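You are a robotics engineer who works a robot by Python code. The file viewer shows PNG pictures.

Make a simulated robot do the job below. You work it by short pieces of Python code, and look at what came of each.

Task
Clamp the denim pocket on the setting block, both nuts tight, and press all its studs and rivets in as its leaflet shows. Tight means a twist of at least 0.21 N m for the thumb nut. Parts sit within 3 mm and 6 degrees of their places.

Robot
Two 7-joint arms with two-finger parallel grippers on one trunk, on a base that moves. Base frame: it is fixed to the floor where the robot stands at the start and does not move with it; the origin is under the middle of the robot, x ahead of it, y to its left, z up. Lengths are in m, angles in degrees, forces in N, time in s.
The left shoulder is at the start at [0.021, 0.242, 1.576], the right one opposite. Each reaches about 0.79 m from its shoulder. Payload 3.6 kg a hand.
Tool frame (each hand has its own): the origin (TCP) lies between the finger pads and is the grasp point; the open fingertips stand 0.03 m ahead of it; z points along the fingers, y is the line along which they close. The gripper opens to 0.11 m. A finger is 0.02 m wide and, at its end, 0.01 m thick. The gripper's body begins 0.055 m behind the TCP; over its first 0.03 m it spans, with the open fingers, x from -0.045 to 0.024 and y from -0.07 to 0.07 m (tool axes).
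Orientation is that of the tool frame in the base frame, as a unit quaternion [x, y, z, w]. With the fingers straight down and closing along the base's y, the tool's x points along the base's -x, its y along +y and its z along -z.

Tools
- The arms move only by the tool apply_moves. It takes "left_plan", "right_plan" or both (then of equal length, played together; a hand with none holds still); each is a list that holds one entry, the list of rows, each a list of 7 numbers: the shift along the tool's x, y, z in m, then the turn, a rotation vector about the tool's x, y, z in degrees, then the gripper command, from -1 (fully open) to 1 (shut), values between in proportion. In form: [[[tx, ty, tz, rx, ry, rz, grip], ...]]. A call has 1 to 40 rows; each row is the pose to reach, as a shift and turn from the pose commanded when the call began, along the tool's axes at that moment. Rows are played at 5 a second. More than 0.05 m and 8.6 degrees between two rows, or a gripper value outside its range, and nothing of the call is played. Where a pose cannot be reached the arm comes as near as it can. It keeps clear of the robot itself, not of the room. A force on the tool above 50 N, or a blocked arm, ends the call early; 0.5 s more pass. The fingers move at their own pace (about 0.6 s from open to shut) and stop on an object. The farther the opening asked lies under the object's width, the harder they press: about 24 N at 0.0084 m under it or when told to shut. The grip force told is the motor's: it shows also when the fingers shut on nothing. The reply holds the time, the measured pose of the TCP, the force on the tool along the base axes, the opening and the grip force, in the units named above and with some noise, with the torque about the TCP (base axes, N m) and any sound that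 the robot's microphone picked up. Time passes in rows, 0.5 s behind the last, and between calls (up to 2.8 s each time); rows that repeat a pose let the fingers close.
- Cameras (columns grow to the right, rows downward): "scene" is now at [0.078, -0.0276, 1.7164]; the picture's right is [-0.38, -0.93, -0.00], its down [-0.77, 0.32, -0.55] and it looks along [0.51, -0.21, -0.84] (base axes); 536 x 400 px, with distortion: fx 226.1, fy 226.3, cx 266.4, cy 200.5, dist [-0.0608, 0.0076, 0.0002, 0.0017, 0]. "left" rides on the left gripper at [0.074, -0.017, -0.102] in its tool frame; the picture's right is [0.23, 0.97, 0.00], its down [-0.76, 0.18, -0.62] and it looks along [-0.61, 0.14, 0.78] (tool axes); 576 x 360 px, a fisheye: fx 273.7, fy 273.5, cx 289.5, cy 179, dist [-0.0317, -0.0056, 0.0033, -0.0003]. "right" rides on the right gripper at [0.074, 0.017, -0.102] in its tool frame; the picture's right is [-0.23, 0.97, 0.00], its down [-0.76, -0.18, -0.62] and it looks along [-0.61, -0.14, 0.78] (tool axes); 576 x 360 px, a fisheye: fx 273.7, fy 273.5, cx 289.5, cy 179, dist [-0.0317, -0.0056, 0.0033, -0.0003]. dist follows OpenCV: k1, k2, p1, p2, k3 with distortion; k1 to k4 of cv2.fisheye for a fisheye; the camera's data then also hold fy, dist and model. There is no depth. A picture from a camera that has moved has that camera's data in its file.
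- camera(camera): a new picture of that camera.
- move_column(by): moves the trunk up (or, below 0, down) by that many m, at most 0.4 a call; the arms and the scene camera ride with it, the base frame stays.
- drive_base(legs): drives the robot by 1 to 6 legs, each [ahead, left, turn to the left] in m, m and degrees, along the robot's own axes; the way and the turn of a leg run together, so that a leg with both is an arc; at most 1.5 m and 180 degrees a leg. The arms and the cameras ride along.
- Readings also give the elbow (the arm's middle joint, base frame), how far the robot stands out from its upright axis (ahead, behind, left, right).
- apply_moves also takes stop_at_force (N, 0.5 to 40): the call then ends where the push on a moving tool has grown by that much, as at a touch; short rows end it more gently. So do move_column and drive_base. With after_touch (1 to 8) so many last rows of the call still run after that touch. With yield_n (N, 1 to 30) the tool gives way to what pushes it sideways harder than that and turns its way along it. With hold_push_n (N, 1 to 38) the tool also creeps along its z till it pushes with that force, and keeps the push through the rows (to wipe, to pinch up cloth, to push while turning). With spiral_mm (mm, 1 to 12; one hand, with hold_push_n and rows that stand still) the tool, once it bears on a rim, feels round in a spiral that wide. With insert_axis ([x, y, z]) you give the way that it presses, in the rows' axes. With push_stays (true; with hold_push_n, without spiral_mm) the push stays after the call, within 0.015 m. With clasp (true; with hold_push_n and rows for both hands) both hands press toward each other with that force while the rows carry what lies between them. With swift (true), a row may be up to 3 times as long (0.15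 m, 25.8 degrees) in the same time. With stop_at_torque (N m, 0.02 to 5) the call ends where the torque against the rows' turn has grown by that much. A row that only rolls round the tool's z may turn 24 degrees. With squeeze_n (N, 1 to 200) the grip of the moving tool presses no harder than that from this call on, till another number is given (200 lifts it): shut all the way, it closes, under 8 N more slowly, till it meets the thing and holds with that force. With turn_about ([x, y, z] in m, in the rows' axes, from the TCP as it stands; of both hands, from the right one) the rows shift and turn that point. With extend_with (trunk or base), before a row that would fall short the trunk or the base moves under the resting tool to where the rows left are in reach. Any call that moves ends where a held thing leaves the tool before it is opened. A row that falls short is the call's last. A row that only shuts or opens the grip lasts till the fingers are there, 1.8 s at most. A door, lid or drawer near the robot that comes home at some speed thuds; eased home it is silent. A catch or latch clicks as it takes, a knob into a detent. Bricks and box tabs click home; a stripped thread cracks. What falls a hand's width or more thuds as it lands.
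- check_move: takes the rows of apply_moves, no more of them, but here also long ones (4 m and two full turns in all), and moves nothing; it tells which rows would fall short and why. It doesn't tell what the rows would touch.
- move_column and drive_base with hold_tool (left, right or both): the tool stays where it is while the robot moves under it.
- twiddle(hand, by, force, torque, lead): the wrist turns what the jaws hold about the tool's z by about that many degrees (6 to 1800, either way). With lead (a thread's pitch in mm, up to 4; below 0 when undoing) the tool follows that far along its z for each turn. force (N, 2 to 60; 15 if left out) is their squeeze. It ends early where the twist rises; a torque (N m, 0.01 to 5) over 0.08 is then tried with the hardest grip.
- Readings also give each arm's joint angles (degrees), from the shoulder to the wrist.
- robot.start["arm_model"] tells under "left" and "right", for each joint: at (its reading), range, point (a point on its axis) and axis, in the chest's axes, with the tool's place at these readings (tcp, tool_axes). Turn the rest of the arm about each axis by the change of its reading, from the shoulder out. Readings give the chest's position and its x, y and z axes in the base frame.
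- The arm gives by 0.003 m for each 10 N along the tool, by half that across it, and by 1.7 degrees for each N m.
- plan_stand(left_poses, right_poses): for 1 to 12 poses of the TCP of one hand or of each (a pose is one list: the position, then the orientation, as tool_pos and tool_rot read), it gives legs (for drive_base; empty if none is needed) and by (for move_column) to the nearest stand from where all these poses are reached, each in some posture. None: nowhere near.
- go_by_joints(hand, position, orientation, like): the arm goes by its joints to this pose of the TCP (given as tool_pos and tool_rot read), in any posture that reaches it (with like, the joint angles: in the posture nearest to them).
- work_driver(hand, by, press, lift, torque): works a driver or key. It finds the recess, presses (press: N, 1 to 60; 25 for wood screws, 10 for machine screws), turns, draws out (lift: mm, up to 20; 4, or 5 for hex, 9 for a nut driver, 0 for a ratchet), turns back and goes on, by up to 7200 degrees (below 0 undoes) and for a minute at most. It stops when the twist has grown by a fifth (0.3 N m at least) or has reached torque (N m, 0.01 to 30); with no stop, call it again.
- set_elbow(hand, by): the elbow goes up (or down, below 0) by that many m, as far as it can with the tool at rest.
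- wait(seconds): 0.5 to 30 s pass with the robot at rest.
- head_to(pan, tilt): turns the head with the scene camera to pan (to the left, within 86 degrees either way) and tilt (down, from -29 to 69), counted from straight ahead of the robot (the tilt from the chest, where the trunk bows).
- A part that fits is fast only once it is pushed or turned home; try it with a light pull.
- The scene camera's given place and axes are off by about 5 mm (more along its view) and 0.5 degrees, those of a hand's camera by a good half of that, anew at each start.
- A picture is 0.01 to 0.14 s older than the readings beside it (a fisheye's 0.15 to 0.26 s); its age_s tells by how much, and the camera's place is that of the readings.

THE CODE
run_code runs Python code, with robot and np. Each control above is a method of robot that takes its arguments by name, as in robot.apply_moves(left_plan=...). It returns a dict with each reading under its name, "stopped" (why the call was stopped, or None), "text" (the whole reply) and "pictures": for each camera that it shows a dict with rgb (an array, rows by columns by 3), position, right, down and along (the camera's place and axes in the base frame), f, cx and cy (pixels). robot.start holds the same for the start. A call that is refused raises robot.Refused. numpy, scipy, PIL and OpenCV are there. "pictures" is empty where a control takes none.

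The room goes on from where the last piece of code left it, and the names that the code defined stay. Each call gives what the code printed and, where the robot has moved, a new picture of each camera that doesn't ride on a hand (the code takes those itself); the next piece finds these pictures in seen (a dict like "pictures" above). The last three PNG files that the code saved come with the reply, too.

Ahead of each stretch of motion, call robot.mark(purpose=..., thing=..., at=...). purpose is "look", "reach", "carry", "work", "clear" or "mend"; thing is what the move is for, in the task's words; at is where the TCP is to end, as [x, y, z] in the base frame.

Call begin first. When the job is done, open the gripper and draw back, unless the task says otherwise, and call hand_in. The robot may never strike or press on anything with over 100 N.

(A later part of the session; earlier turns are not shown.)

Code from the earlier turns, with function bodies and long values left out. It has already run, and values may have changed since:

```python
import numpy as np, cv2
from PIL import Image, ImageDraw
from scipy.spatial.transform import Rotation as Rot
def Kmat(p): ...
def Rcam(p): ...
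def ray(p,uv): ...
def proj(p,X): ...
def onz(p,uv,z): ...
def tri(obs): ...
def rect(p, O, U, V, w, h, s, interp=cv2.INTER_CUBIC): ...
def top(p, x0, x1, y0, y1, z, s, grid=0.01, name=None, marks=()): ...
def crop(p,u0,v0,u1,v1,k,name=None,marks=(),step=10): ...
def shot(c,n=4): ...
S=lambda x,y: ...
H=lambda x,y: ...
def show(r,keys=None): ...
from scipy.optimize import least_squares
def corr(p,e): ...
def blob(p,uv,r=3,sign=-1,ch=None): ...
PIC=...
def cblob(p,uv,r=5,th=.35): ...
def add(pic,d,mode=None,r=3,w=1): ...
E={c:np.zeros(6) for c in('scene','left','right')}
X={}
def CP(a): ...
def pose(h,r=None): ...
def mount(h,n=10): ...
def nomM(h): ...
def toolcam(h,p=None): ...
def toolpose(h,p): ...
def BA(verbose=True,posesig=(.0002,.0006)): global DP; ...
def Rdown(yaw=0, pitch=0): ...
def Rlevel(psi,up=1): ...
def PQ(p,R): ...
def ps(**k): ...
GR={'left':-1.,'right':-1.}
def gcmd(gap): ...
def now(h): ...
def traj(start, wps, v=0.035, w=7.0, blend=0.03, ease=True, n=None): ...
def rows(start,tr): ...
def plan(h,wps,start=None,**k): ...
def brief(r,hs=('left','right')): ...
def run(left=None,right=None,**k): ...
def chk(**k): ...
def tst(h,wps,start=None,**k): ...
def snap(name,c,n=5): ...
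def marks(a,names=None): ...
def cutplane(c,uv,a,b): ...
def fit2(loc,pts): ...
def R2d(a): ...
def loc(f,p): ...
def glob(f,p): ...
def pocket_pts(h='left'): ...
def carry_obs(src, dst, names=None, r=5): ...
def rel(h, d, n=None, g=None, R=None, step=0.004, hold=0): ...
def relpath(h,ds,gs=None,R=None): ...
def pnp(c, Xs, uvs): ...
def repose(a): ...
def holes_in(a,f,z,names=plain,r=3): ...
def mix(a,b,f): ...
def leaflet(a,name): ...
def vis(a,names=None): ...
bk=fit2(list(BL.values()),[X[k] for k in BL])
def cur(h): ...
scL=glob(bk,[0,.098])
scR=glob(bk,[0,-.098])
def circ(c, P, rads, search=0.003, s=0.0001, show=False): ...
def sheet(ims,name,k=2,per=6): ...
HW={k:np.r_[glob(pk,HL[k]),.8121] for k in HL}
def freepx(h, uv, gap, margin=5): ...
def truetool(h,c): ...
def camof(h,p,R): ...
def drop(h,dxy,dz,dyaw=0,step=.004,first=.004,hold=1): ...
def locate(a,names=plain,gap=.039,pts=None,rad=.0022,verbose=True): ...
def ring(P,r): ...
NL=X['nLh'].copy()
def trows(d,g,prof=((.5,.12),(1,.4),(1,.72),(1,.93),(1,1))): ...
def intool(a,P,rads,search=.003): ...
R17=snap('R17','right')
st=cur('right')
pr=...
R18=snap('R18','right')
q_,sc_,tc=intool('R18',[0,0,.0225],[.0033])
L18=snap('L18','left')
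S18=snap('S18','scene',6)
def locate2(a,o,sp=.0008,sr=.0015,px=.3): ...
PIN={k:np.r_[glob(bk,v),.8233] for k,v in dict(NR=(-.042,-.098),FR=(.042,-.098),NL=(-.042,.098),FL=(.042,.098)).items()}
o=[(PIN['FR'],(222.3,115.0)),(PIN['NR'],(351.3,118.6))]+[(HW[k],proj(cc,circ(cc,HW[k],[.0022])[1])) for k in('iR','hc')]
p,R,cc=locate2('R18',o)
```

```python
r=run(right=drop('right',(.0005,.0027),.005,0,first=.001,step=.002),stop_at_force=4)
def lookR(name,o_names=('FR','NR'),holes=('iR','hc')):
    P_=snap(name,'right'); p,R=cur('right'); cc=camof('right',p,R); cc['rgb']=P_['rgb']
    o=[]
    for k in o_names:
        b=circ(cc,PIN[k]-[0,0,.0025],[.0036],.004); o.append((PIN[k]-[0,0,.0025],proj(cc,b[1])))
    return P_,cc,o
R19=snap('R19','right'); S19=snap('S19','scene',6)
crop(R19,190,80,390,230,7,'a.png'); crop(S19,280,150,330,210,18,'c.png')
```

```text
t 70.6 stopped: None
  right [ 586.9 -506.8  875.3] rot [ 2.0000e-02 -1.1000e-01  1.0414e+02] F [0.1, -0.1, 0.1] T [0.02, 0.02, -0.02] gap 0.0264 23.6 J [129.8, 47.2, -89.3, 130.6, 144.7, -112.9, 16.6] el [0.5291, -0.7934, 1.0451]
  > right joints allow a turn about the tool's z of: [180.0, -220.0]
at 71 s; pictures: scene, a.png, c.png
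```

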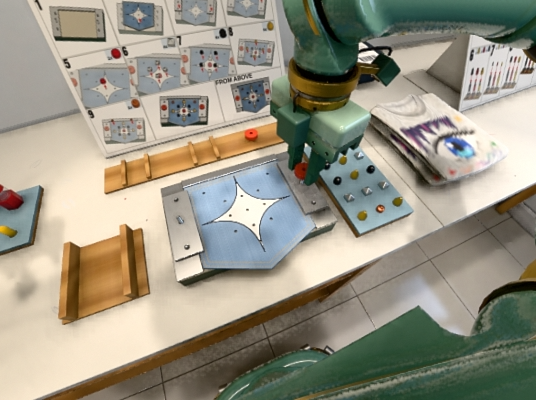

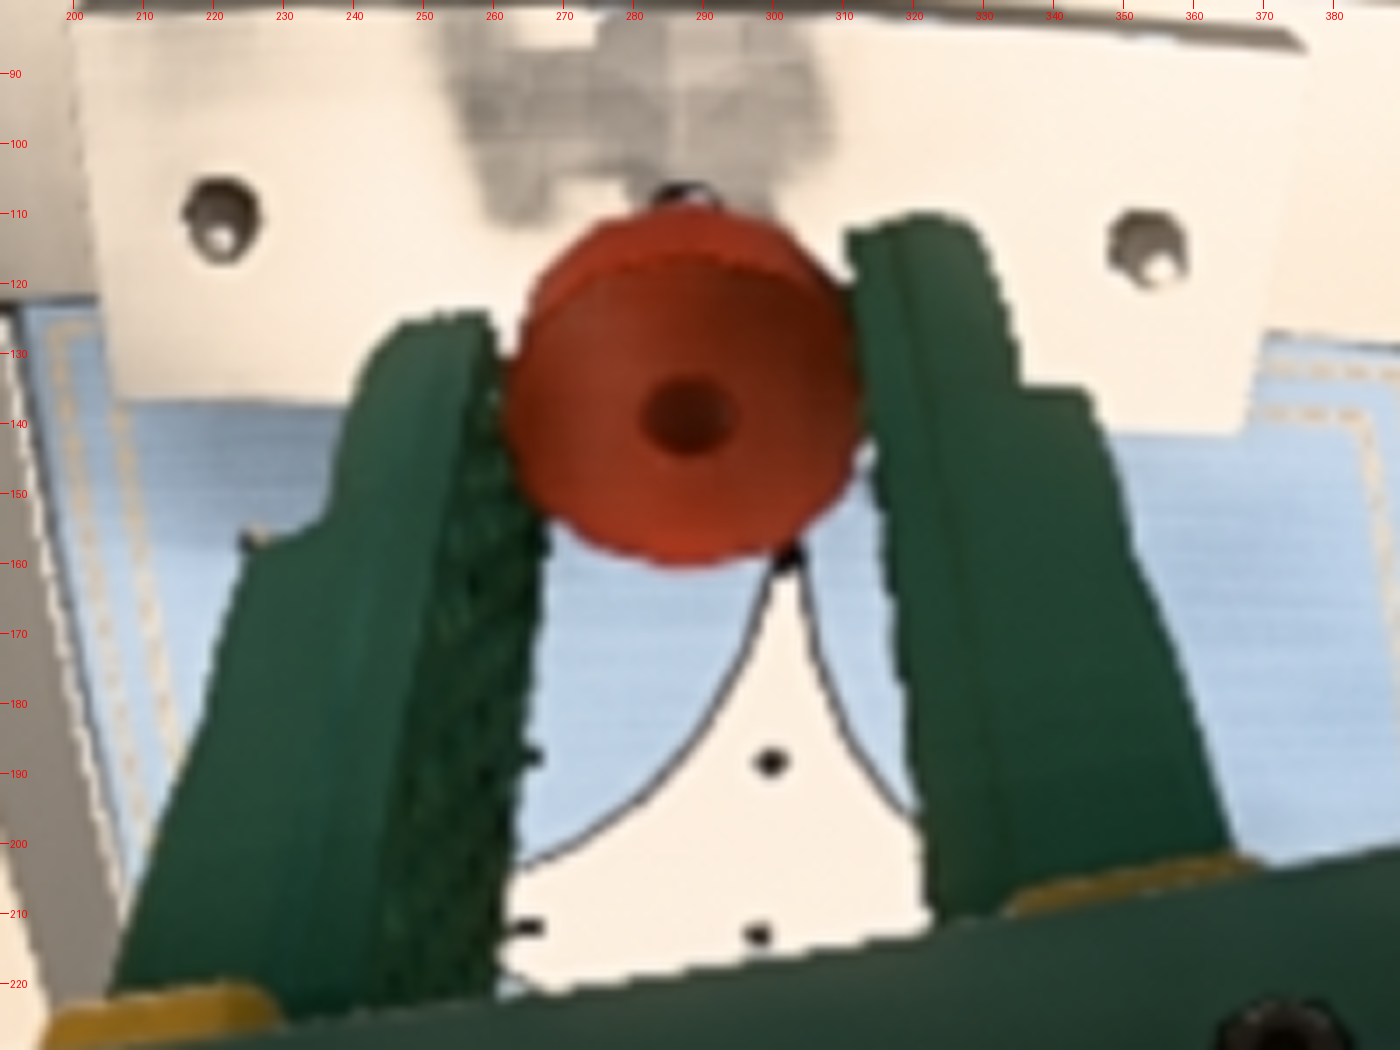

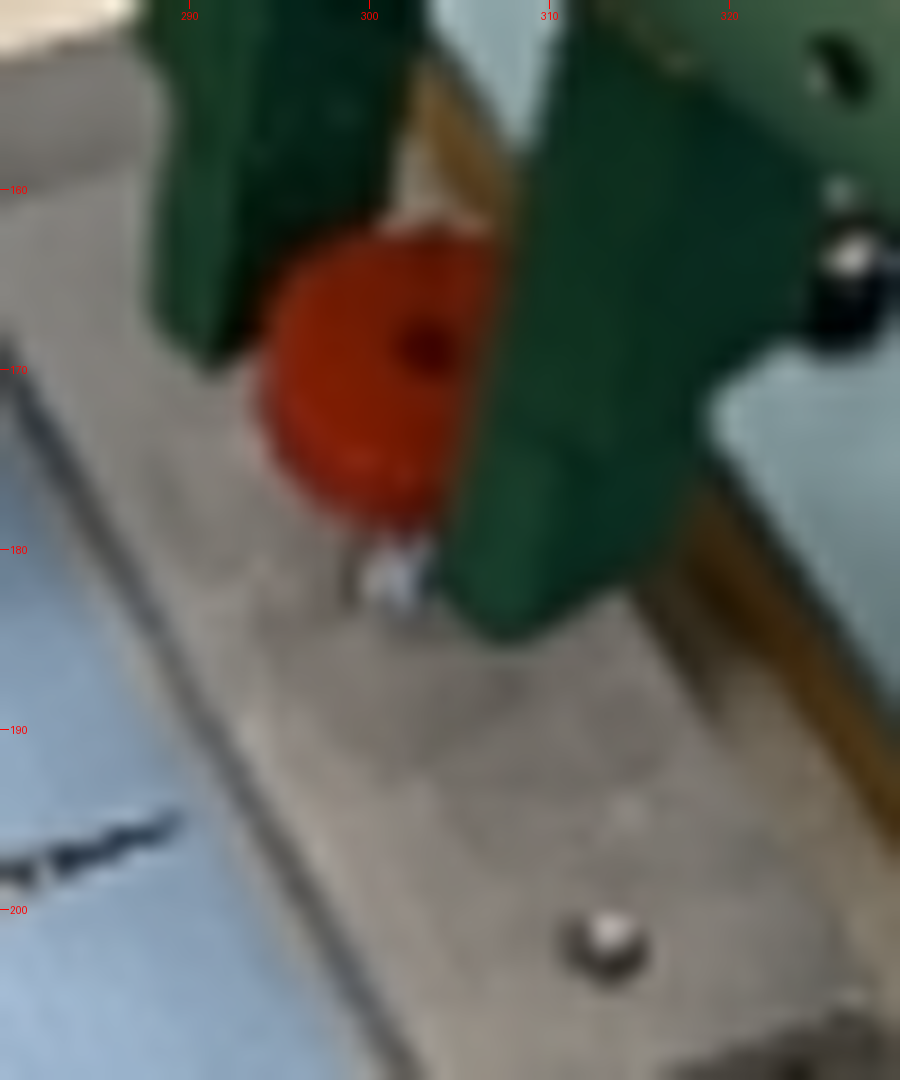

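```python
o=[(PIN['FR'],(220.8,114.0)),(PIN['NR'],(355.2,117.8)),(HW['iR'],(299.6,188.3)),(HW['hc'],(297.7,213))]
p,R,cc=locate2('R19',o); print((loc(bk,p+R.apply(q_+[0,0,.017]))*1e3).round(1),p)
print('scene',(loc(bk,onz(CP('S19'),(303.2,168.7),p[2]-.0225))*1e3).round(1))
print(proj(CP('S19'),[np.r_[scR,z] for z in(.821,.835,p[2]-.0225)]),proj(cc,[np.r_[scR,z] for z in(.821,.835,p[2]-.0225)]))
```

```text
locate 4 [-0.4 -1.7  0.6] [0.08 0.02 0.02] res [ 0.1 -0.6 -0.3 -0.2  0.1  0.6  0.2  0.4]
[  0.1 -97.7] [ 0.58703786 -0.50926414  0.87611603]
scene [ -0.2 -97. ]
[[300.85467849 181.66066986]
 [302.031049   176.21485725]
 [303.71562773 168.40228215]] [[288.03081038 112.52424066]
 [287.86568425 122.64118137]
 [287.6062321  138.86639008]]
at 71 s; pictures: none, as the robot has not moved
```

```python
r=run(right=drop('right',(0,-.0003),.018,0,first=.002,step=.002),stop_at_force=4); print(r['right_tool_pos'])
R20=snap('R20','right'); S20=snap('S20','scene',6)
crop(R20,190,80,390,230,7,'a.png'); crop(S20,280,150,330,210,18,'c.png')
```

```text
t 73.0 stopped: stopped in row 9 (right hand): the force on the tool changed by as much as was asked; the commanded pose now lies on the row's line, as far along as the tool got
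  right [ 587.2 -508.   860.9] rot [-1.0000e-02 -1.3000e-01  1.0403e+02] F [0.3, 3.1, -1.3] T [0.07, 0.0, -0.02] gap 0.0264 24.2 J [127.4, 47.4, -89.8, 131.5, 141.5, -111.7, 16.5] el [0.5278, -0.7904, 1.0386]
  > right joints allow a turn about the tool's z of: [190.0, -220.0]
  > stopped in row 9 (right hand): the force on the tool changed by as much as was asked; the commanded pose now lies on the row's line, as far along as the tool got
[0.5881, -0.508, 0.8618]
at 73 s; pictures: scene, a.png, c.png
```

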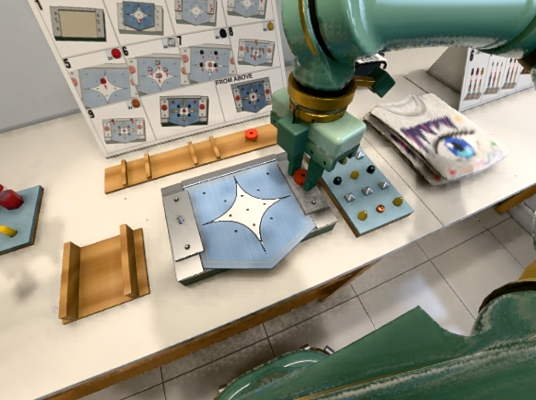

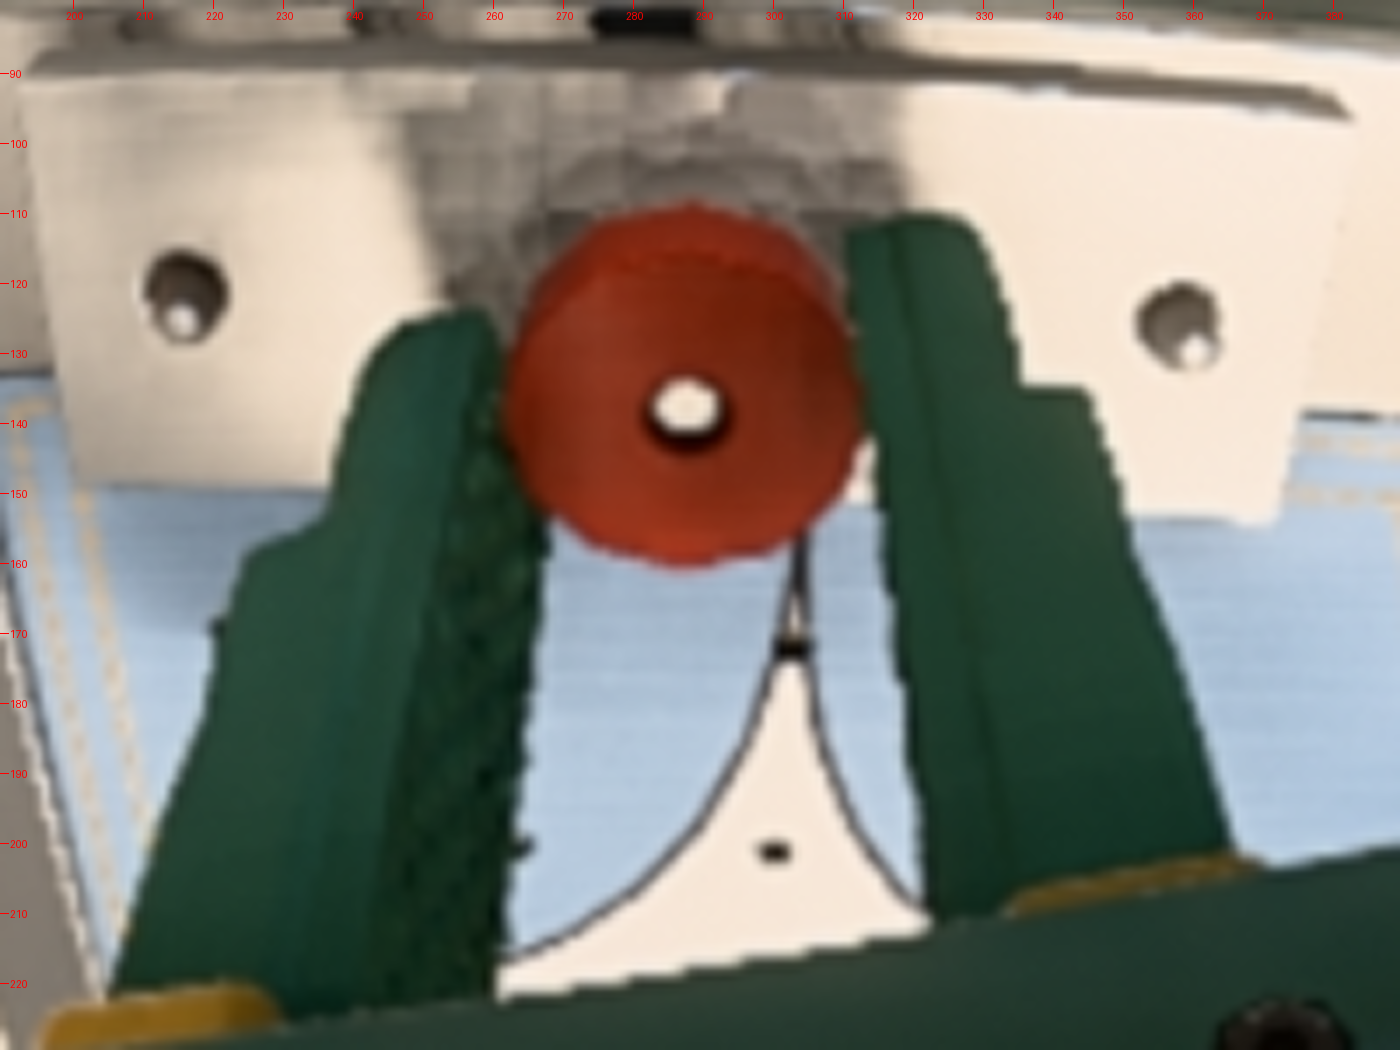

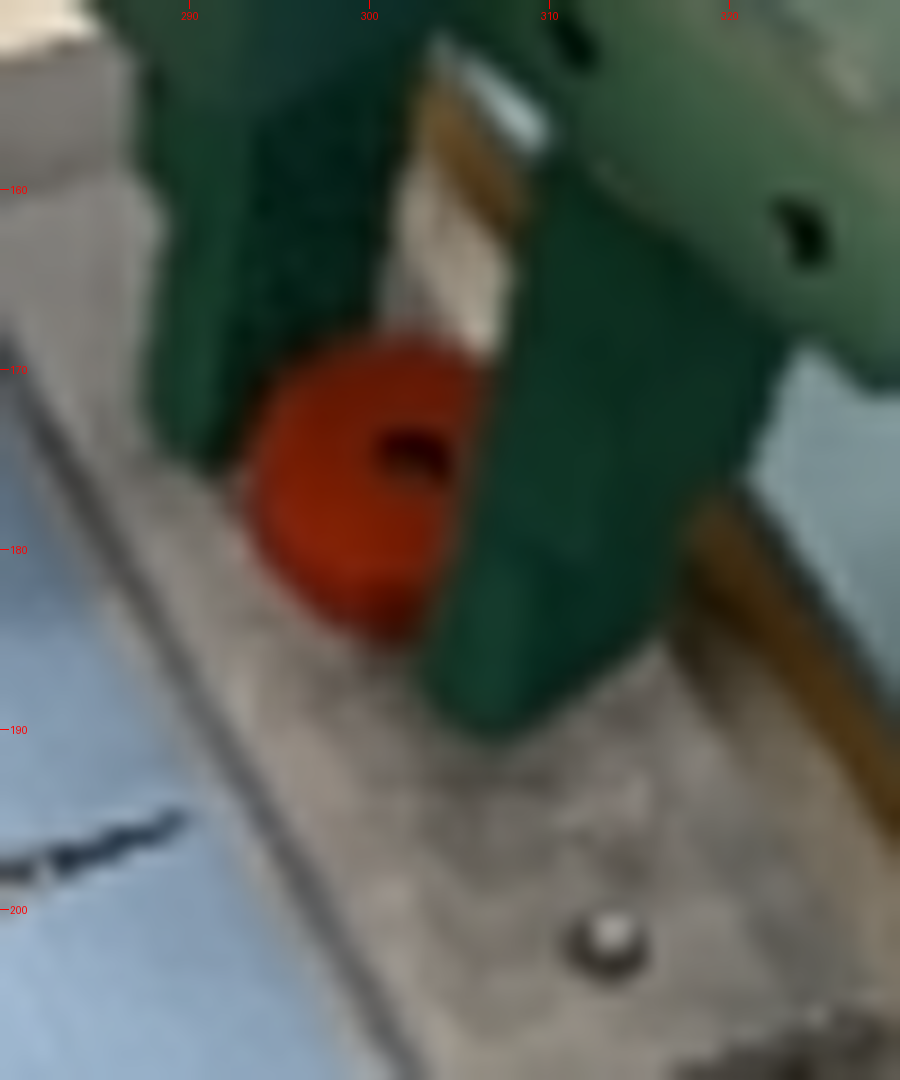

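```python
robot.mark(purpose='work',thing='right thumb nut',at=list(np.r_[scR,.859]))
R_=cur('right')[1]; d=R_.inv().apply([0,.0005,0])
pr=[[float(d[0]),float(d[1]),0,0,0,float(a),1] for a in (0,8,24,44,64,84,104,124,144,160,172,176)]
try: r=run(right=pr,hold_push_n=3,stop_at_torque=.2)
except robot.Refused as e: print('refused',e)
print(r['right_tool_pos'])
R21=snap('R21','right'); crop(R21,190,60,390,230,6,'a.png')
```

```text
t 75.8 stopped: None
  right [ 587.9 -510.8  860.8] rot [  0.08  -0.33 -71.46] F [2.7, -5.6, 1.7] T [-0.25, 0.12, 0.0] gap 0.0264 23.8 J [160.4, 39.3, -126.6, 131.7, 138.8, -79.0, 168.6] el [0.4902, -0.7595, 1.152]
  > right joints allow a turn about the tool's z of: [10.0, -360.0]
[0.5877, -0.5099, 0.8599]
at 76 s; pictures: scene, a.png
```

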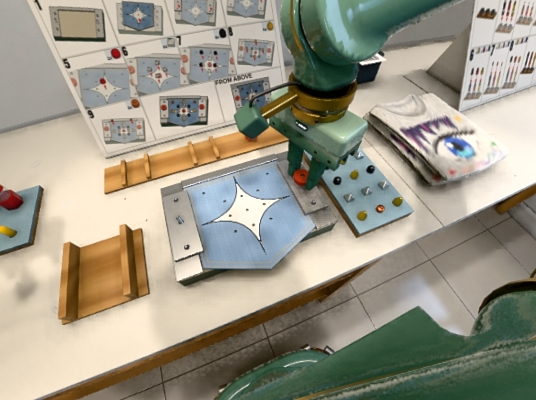

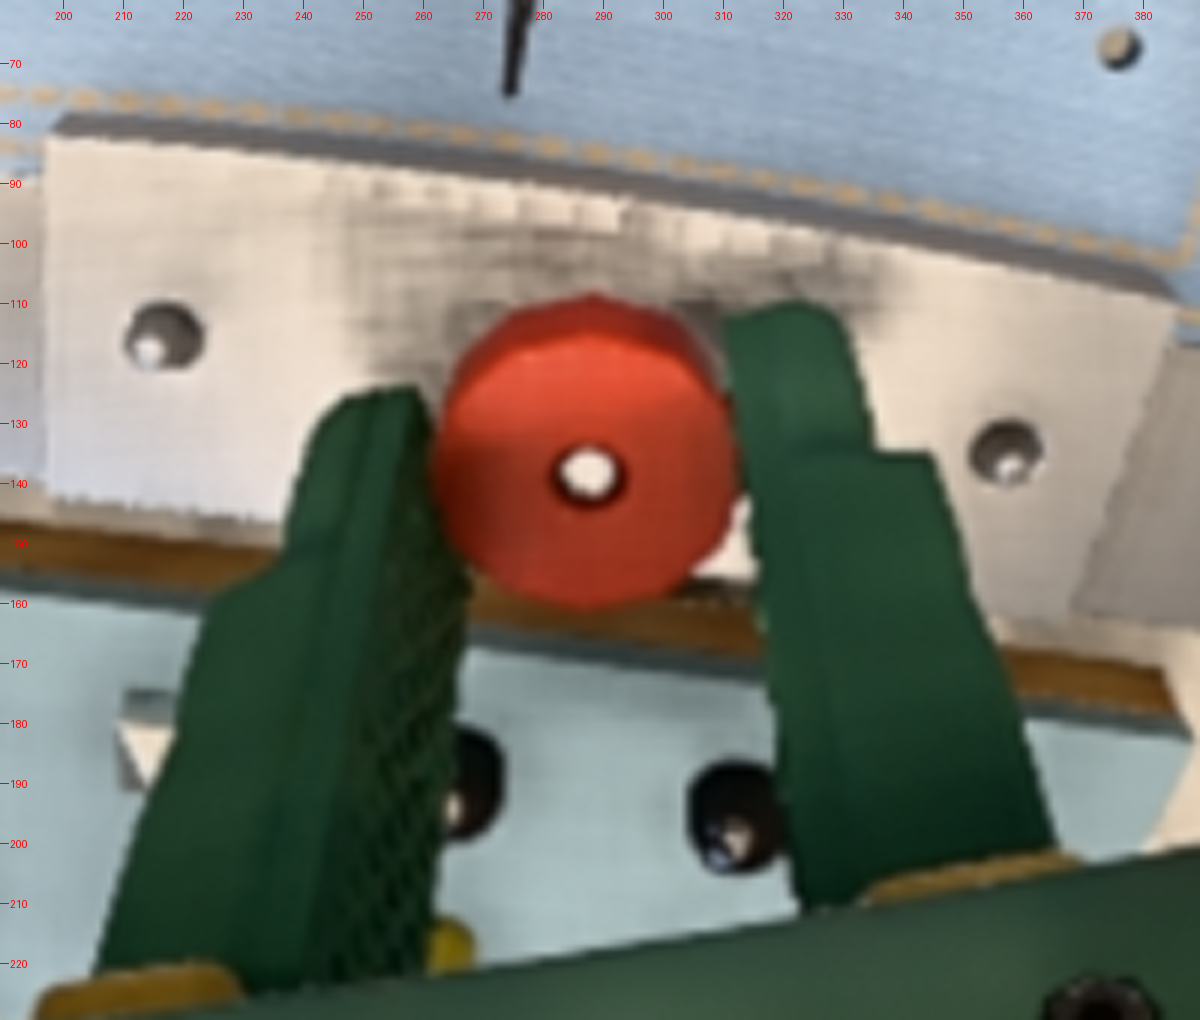

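```python
r=robot.twiddle(hand='right',by=1440,force=15,torque=.28,lead=.8); brief(r,['right']); print(r['right_tool_pos'])
R22=snap('R22','right'); crop(R22,190,60,390,230,6,'a.png')
```

```text
t 138.4 stopped: None
  right [ 587.8 -510.4  859.8] rot [ -0.66   0.22 -62.8 ] F [0.1, -0.3, -0.6] T [-0.01, 0.01, -0.03] gap 0.0416 0.0 J [161.3, 38.2, -128.3, 131.2, 139.7, -77.2, 158.0] el [0.4904, -0.7585, 1.1584]
  > fingers rolled: 1070.0
  > strokes: 7
[0.5874, -0.5093, 0.8593]
at 138 s; pictures: scene, a.png
```

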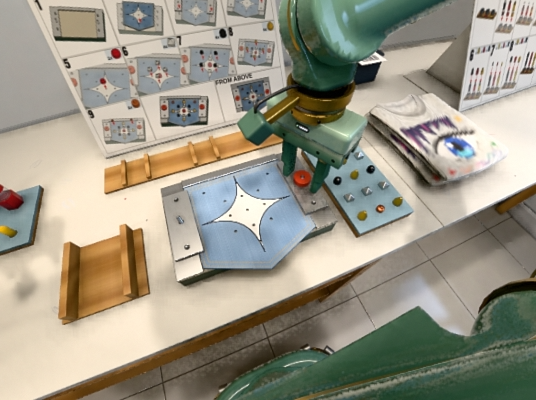

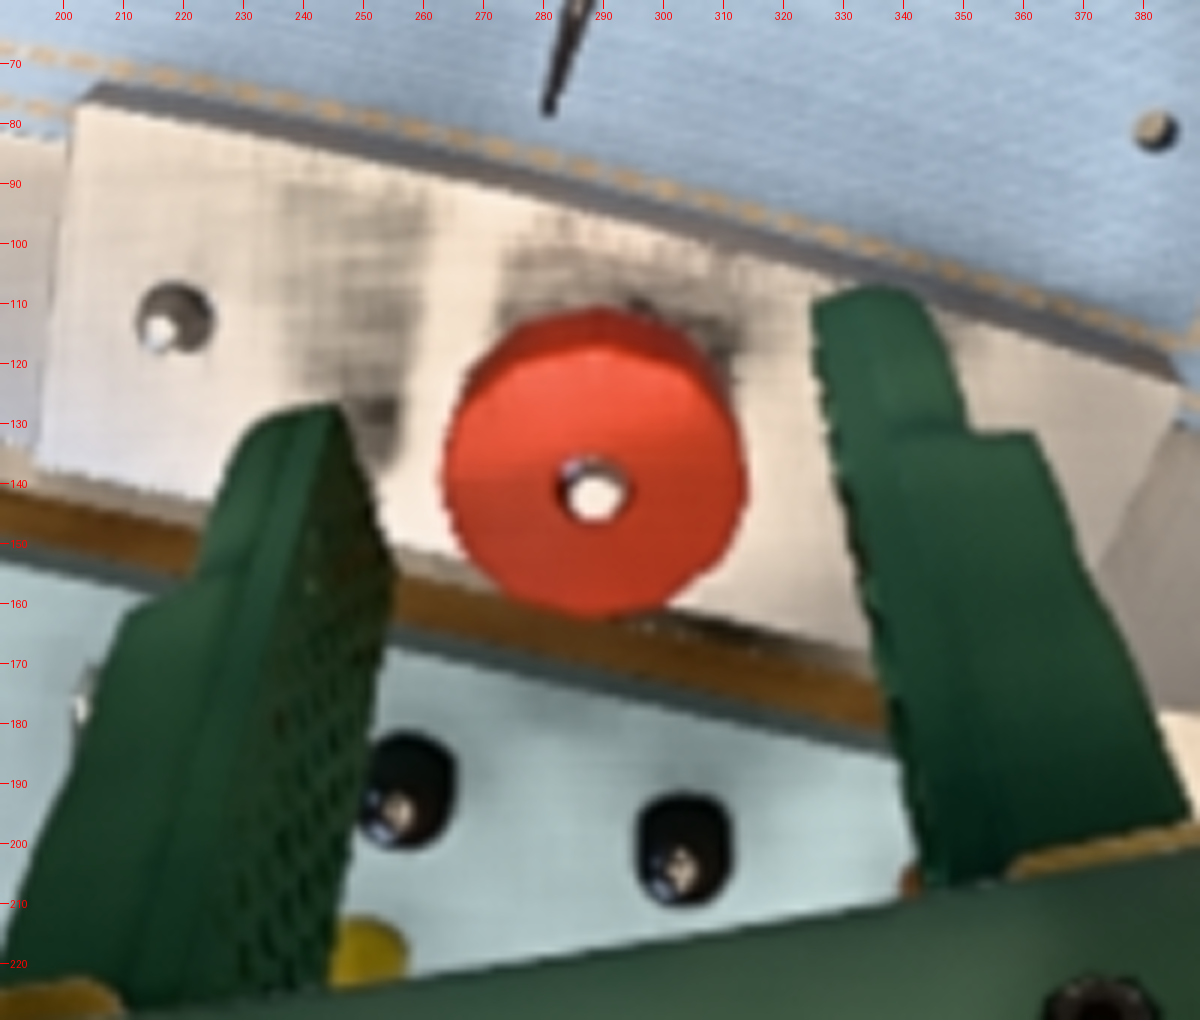

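```python
print(r['text'][-300:]); print([k for k in r if not k.startswith(('left','right'))])
r=robot.twiddle(hand='right',by=720,force=15,torque=.28,lead=.8); brief(r,['right']); print(r['right_tool_pos'])
R23=snap('R23','right'); crop(R23,190,60,390,230,6,'a.png')
```

```text
n, up): [-0.097, 0.667]
robot x, y, heading: [0.1482, -0.3433, -0.2]
stands out: [0.5, 0.309, 0.566, 0.492]
chest position: [0.2886, -0.3386, 0.984]
chest axes: [[0.9235, -0.0023, -0.3836], [0.0024, 1.0, 0.0], [0.3836, -0.0009, 0.9235]]
head pan, tilt: [-22.2, 56.7]
fingers rolled: 1070.0
strokes: 7
['stopped', 'text', 'clock', 'trunk travel left (down, up)', 'robot x, y, heading', 'stands out', 'chest position', 'chest axes', 'head pan, tilt', 'fingers rolled', 'strokes', 'pictures']
t 168.8 stopped: it turns too hard, or the strokes slip, at about 0.25 N m
  right [ 586.4 -508.1  859.5] rot [  0.76  -0.17 101.86] F [-0.3, -0.3, -0.1] T [-0.02, 0.01, 0.0] gap 0.0414 0.1 J [130.9, 47.2, -94.2, 131.2, 140.7, -108.1, 15.8] el [0.5253, -0.7886, 1.0468]
  > fingers rolled: 183.0
  > strokes: 4
  > stopped: it turns too hard, or the strokes slip, at about 0.25 N m
[0.5875, -0.5094, 0.8591]
at 169 s; pictures: scene, a.png
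```

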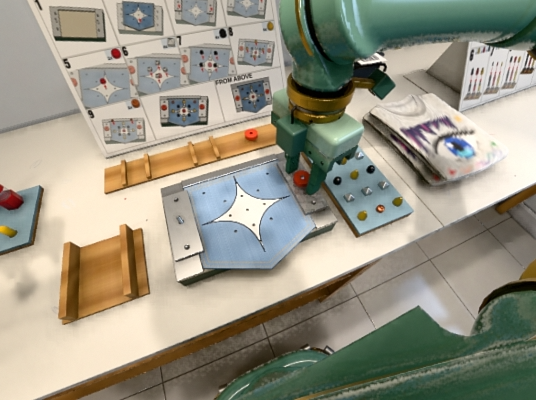

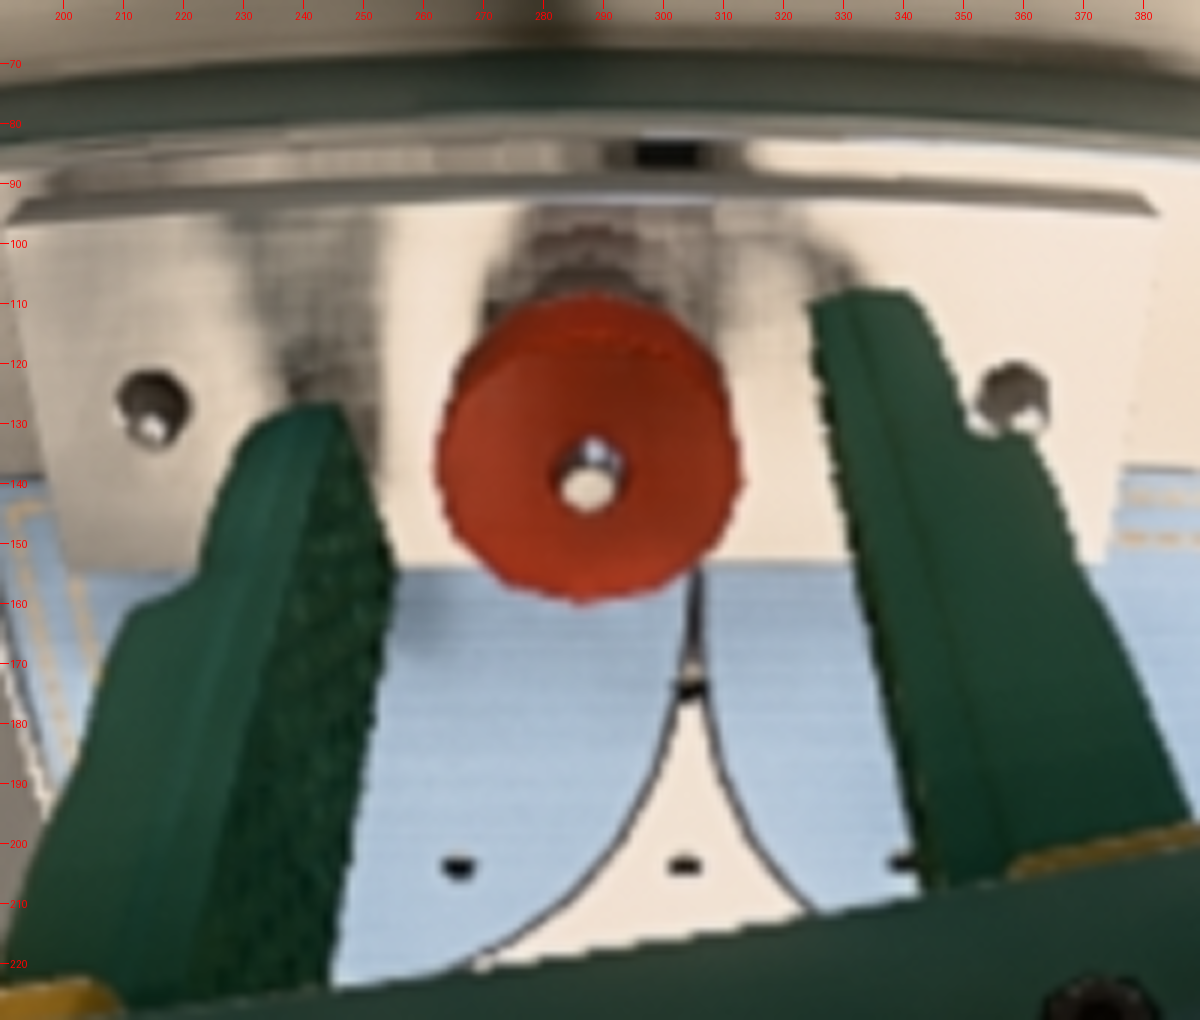

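```python
GR['right']=gcmd(.0414)
q_,sc_,tc=intool('R23',[0,0,.025],[.0135,.0138]); print(q_*1e3)
r=run(right=[[0,float(q_[1]),.0025,0,0,0,gcmd(.036)],[0,float(q_[1]),.0025,0,0,0,1],[0,float(q_[1]),.0025,0,0,0,1],[0,float(q_[1]),.0025,0,0,0,1]])
r=run(right=[[0,0,0,0,0,1.5*(i+1),1] for i in range(20)],stop_at_torque=.27)
R24=snap('R24','right'); crop(R24,190,60,390,230,6,'a.png')
```

```text
[-0.2 -0.4 25. ]
t 169.9 stopped: None
  right [ 587.5 -508.   857.2] rot [  0.64  -0.21 101.77] F [-0.8, -1.7, 3.5] T [-0.01, 0.01, -0.03] gap 0.0263 23.8 J [130.6, 47.2, -94.2, 131.1, 140.4, -108.0, 15.7] el [0.5301, -0.7921, 1.0483]
  > right joints allow a turn about the tool's z of: [190.0, -220.0]
t 174.6 stopped: stopped in row 14 (right hand): the torque grew by the amount asked; the commanded pose is now the measured one
  right [ 587.7 -508.3  858.1] rot [ 0.63  0.15 83.96] F [-2.7, 0.3, 0.8] T [-0.03, -0.01, -0.15] gap 0.0262 24.3 J [133.9, 47.0, -97.9, 131.1, 139.7, -104.8, 31.3] el [0.5223, -0.7914, 1.0584]
  > right joints allow a turn about the tool's z of: [170.0, -240.0]
  > stopped in row 14 (right hand): the torque grew by the amount asked; the commanded pose is now the measured one
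at 175 s; pictures: scene, a.png
```

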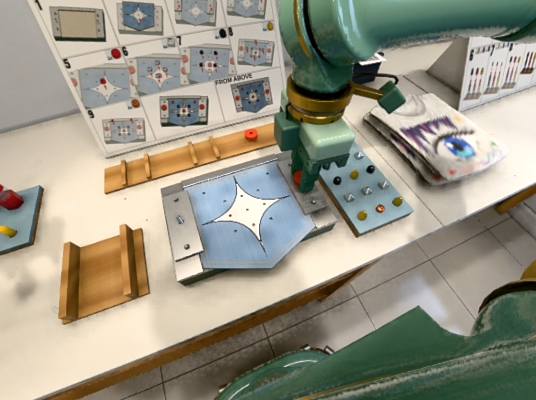

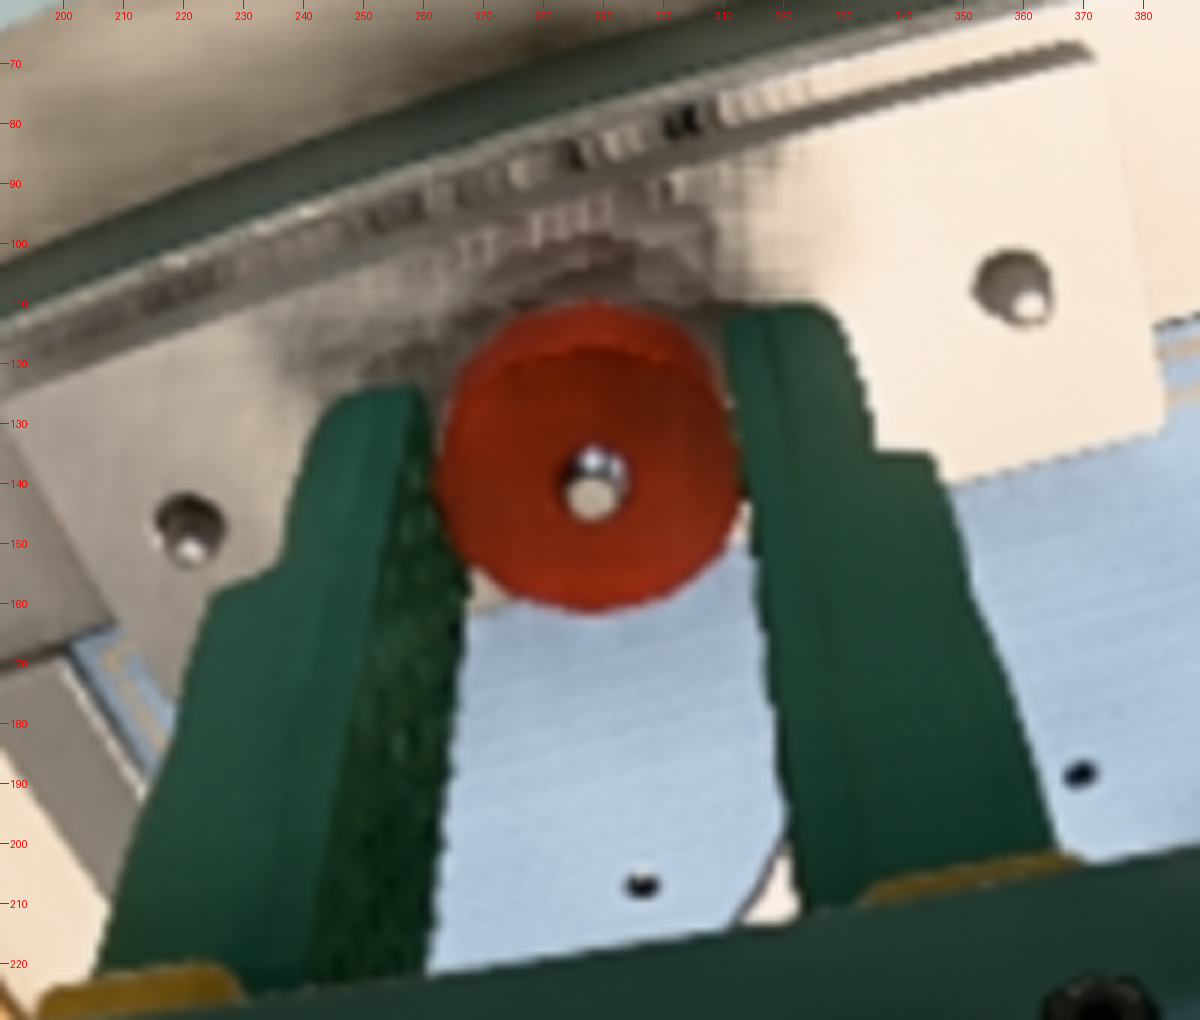

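```python
r=run(right=[[0,0,0,0,0,a,1] for a in(1.5,3,4.5,6,6,6,6)]); print(r['text'][r['text'].find('right_contact'):][:160])
```

```text
t 176.1 stopped: None
  right [ 587.4 -507.7  858.1] rot [6.90e-01 3.00e-02 7.88e+01] F [-2.3, 0.3, 1.0] T [0.02, -0.02, 0.13] gap 0.0262 24.4 J [134.8, 47.0, -98.9, 131.2, 139.5, -103.8, 36.0] el [0.5262, -0.7895, 1.0624]
  > right joints allow a turn about the tool's z of: [160.0, -250.0]
right_contact_force: [-2.3, 0.3, 1.0]
right_mean force: [-1.31, -0.75, 1.72]
right_ft_torque: [0.02, -0.02, 0.13]
right_finger_gap: 0.0262
right_finger_force: 2
at 176 s; pictures: scene
```

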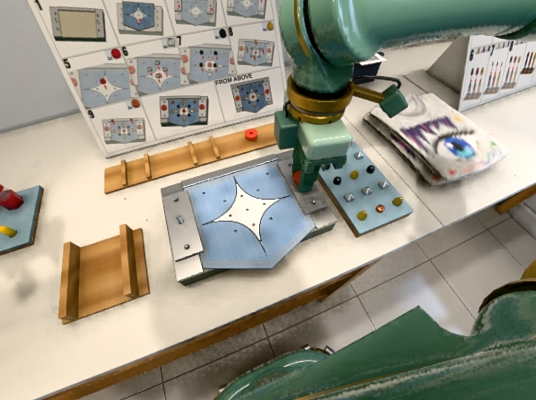

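```python
for i in range(3):
    r=run(right=[[0,0,0,0,0,a,1] for a in(2.5,5,7.5,10)])
    if r['right_ft_torque'][2]>=.26 or r['stopped']: break
R25=snap('R25','right'); a=crop(R24,245,100,330,175,9); b=crop(R25,245,100,330,175,9); sheet([a,b],'a.png',1)
```

```text
t 177.2 stopped: None
  right [ 587.2 -508.4  858.5] rot [ 0.66  0.48 69.31] F [-2.3, -0.1, 2.0] T [-0.07, 0.04, 0.24] gap 0.0263 24.2 J [136.6, 46.5, -100.9, 131.1, 139.4, -102.3, 44.4] el [0.52, -0.7907, 1.0671]
  > right joints allow a turn about the tool's z of: [150.0, -260.0]
t 178.3 stopped: None
  right [ 587.5 -508.1  857.5] rot [ 0.75  0.35 59.44] F [-2.7, -0.5, 2.4] T [-0.01, -0.08, 0.32] gap 0.0262 23.9 J [138.3, 46.5, -102.8, 131.0, 139.1, -100.4, 52.8] el [0.5209, -0.7904, 1.0703]
  > right joints allow a turn about the tool's z of: [140.0, -270.0]
at 178 s; pictures: scene, a.png
```

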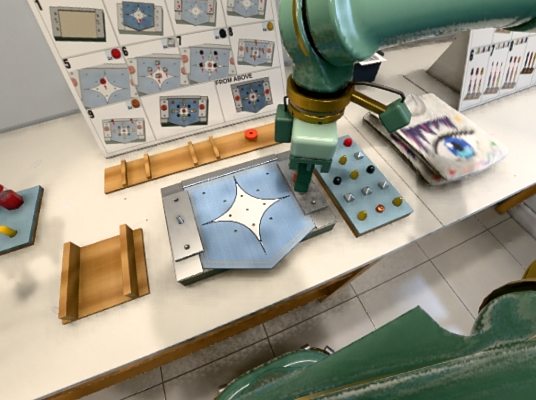

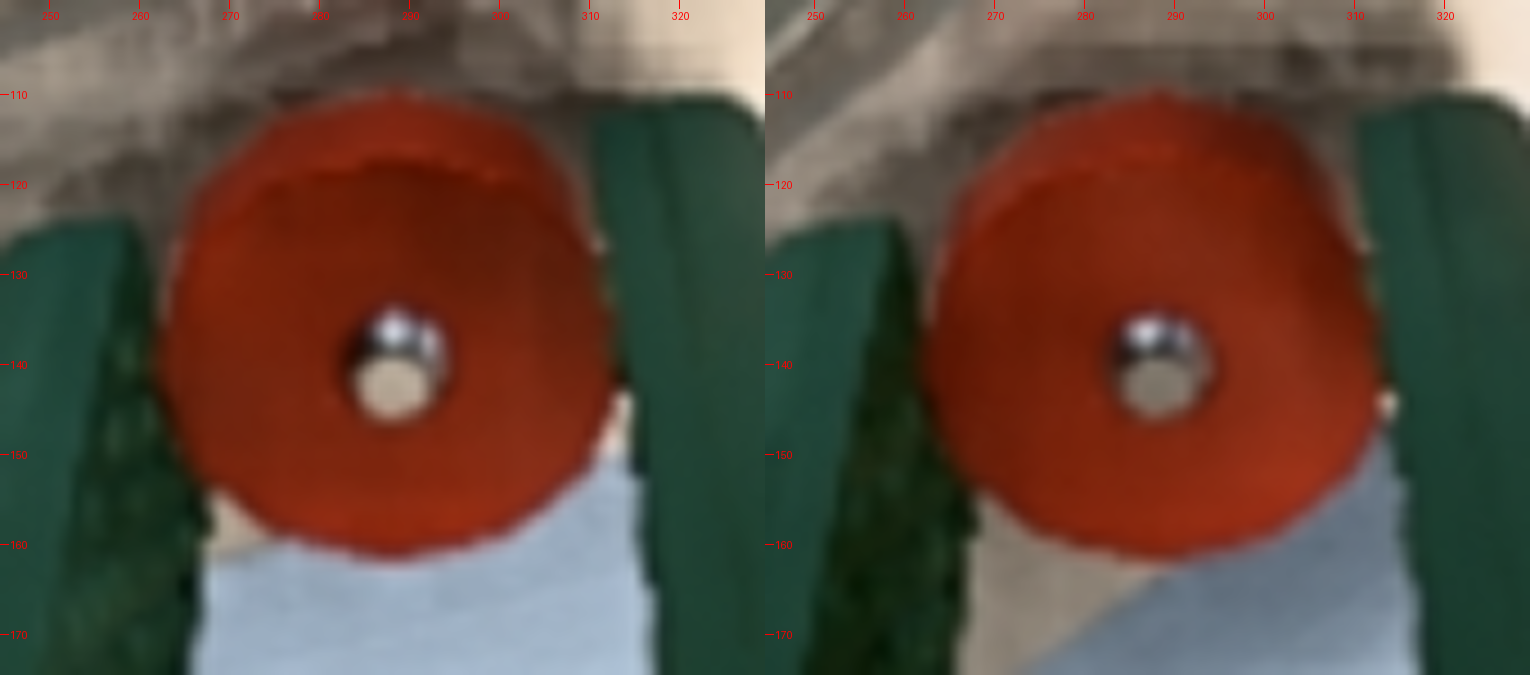

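```python
st=cur('right'); go=gcmd(.04)
robot.mark(purpose='reach',thing='left thumb nut',at=list(np.r_[NL[:2],.8205]))
tr=[(st[0],st[1],go)]*2+traj((st[0],st[1],go),[(st[0]+[0,0,.032],st[1],go),(np.r_[NL[:2],.875]+[-.02,-.003,0],Rdown(100),go),(np.r_[NL[:2],.84],Rdown(104),go)],v=.03,w=7.8,blend=.025)
pr=rows(st,tr); chk(right=pr); r=run(right=pr)
R26=snap('R26','right'); tp,tR=cur('right'); zt=tp[2]-.7983
q_,sc_,tc=intool('R26',[0,0,zt],[.0033],.005); print(q_*1e3,sc_,circ(tc,q_,[.0133,.0136,.0139]))
crop(R26,220,60,360,200,7,'a.png',marks=[proj(tc,q_)])
pts=[(NL+[0,0,.09],Rdown(104)),(np.r_[scL,.89],Rdown(104)),(np.r_[scL,.86],Rdown(104))]
for ys in(np.arange(104,300,24),np.arange(104,-130,-24)):
    print(ys,robot.check_move(right_plan=[rows((tp,tR),[(p,R,0) for p,R in pts+[(np.r_[scL,.86],Rdown(y)) for y in ys]])])['text'][:200])
```

```text
every row is in reach
t 181.4 stopped: None
  right [ 755.2 -486.4  838.9] rot [5.0000e-02 4.1000e-01 1.0333e+02] F [-1.1, -0.5, 0.8] T [0.0, -0.02, 0.0] gap 0.0403 0.0 J [120.0, 31.3, -90.7, 91.0, 133.9, -114.2, -6.1] el [0.5835, -0.7197, 1.0107]
  > right joints allow a turn about the tool's z of: [210.0, -200.0]
[-5.          5.         40.93148026] 1.0817144 (np.float32(1.1687919), array([-0.0021    ,  0.0078    ,  0.04093148]), 0.0133)
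[104 128 152 176 200 224 248 272 296] every row is in reach
[ 104   80   56   32    8  -16  -40  -64  -88 -112] every row is in reach
at 181 s; pictures: scene, a.png
```

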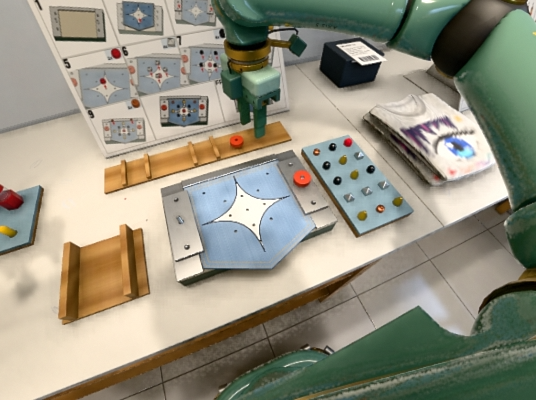

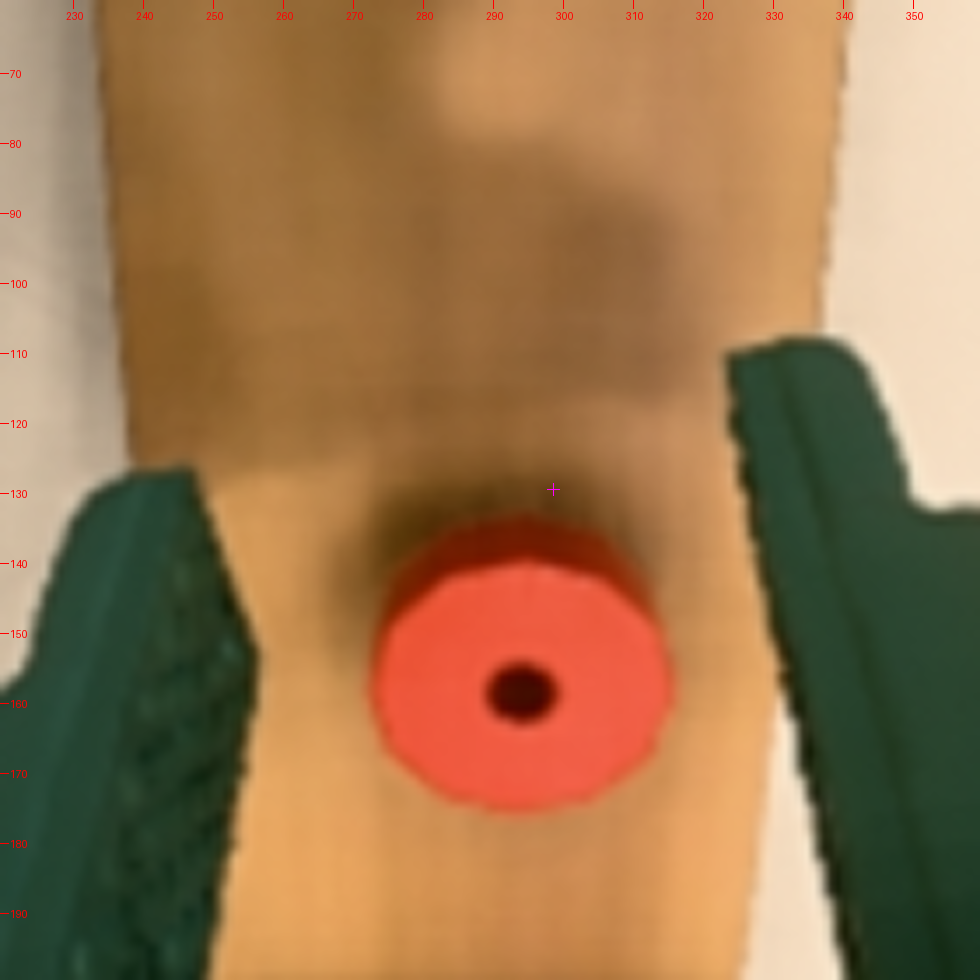

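```python
S26=snap('S26','scene',6)
ims=[]
for a in('S16','S18','S20','R20','R23','R24','R25','R26','S26'):
    im=top(CP(a),.71,.79,-.56,-.42,.7983,.0003,.02,marks=[NL]); ImageDraw.Draw(im).text((30,240),a,fill=(0,0,255)); ims.append(im)
sheet(ims,'a.png',1,3)
print(np.round(pr,4))
```

```text
[[ 0.00000e+00  0.00000e+00  0.00000e+00  0.00000e+00  0.00000e+00
   0.00000e+00  2.72700e-01]
 [ 0.00000e+00  0.00000e+00  0.00000e+00  0.00000e+00  0.00000e+00
   0.00000e+00  2.72700e-01]
 [ 1.00000e-04  1.00000e-04 -9.00000e-03  0.00000e+00 -0.00000e+00
   0.00000e+00  2.72700e-01]
 [-2.20000e-03 -2.60000e-03 -2.93000e-02  2.23000e-02 -9.00000e-04
  -1.03170e+00  2.72700e-01]
 [-1.68000e-02 -2.09000e-02 -2.97000e-02  1.60400e-01 -6.60000e-03
  -7.41610e+00  2.72700e-01]
 [-3.28000e-02 -4.11000e-02 -2.76000e-02  3.11600e-01 -1.28000e-02
  -1.44091e+01  2.72700e-01]
 [-4.88000e-02 -6.12000e-02 -2.55000e-02  4.62800e-01 -1.90000e-02
  -2.14020e+01  2.72700e-01]
 [-6.49000e-02 -8.14000e-02 -2.33000e-02  6.14000e-01 -2.52000e-02
  -2.83950e+01  2.72700e-01]
 [-8.09000e-02 -1.01500e-01 -2.12000e-02  7.65200e-01 -3.14000e-02
  -3.53879e+01  2.72700e-01]
 [-9.49000e-02 -1.19100e-01 -1.33000e-02  8.75500e-01 -3.03000e-02
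  -4.11849e+01  2.72700e-01]
 [-1.02900e-01 -1.29100e-01  7.40000e-03  8.81800e-01 -1.22000e-02
  -4.37272e+01  2.72700e-01]
 [-1.05800e-01 -1.32700e-01  1.51000e-02  8.82800e-01 -5.40000e-03
  -4.46146e+01  2.72700e-01]]
at 181 s; pictures: a.png
```

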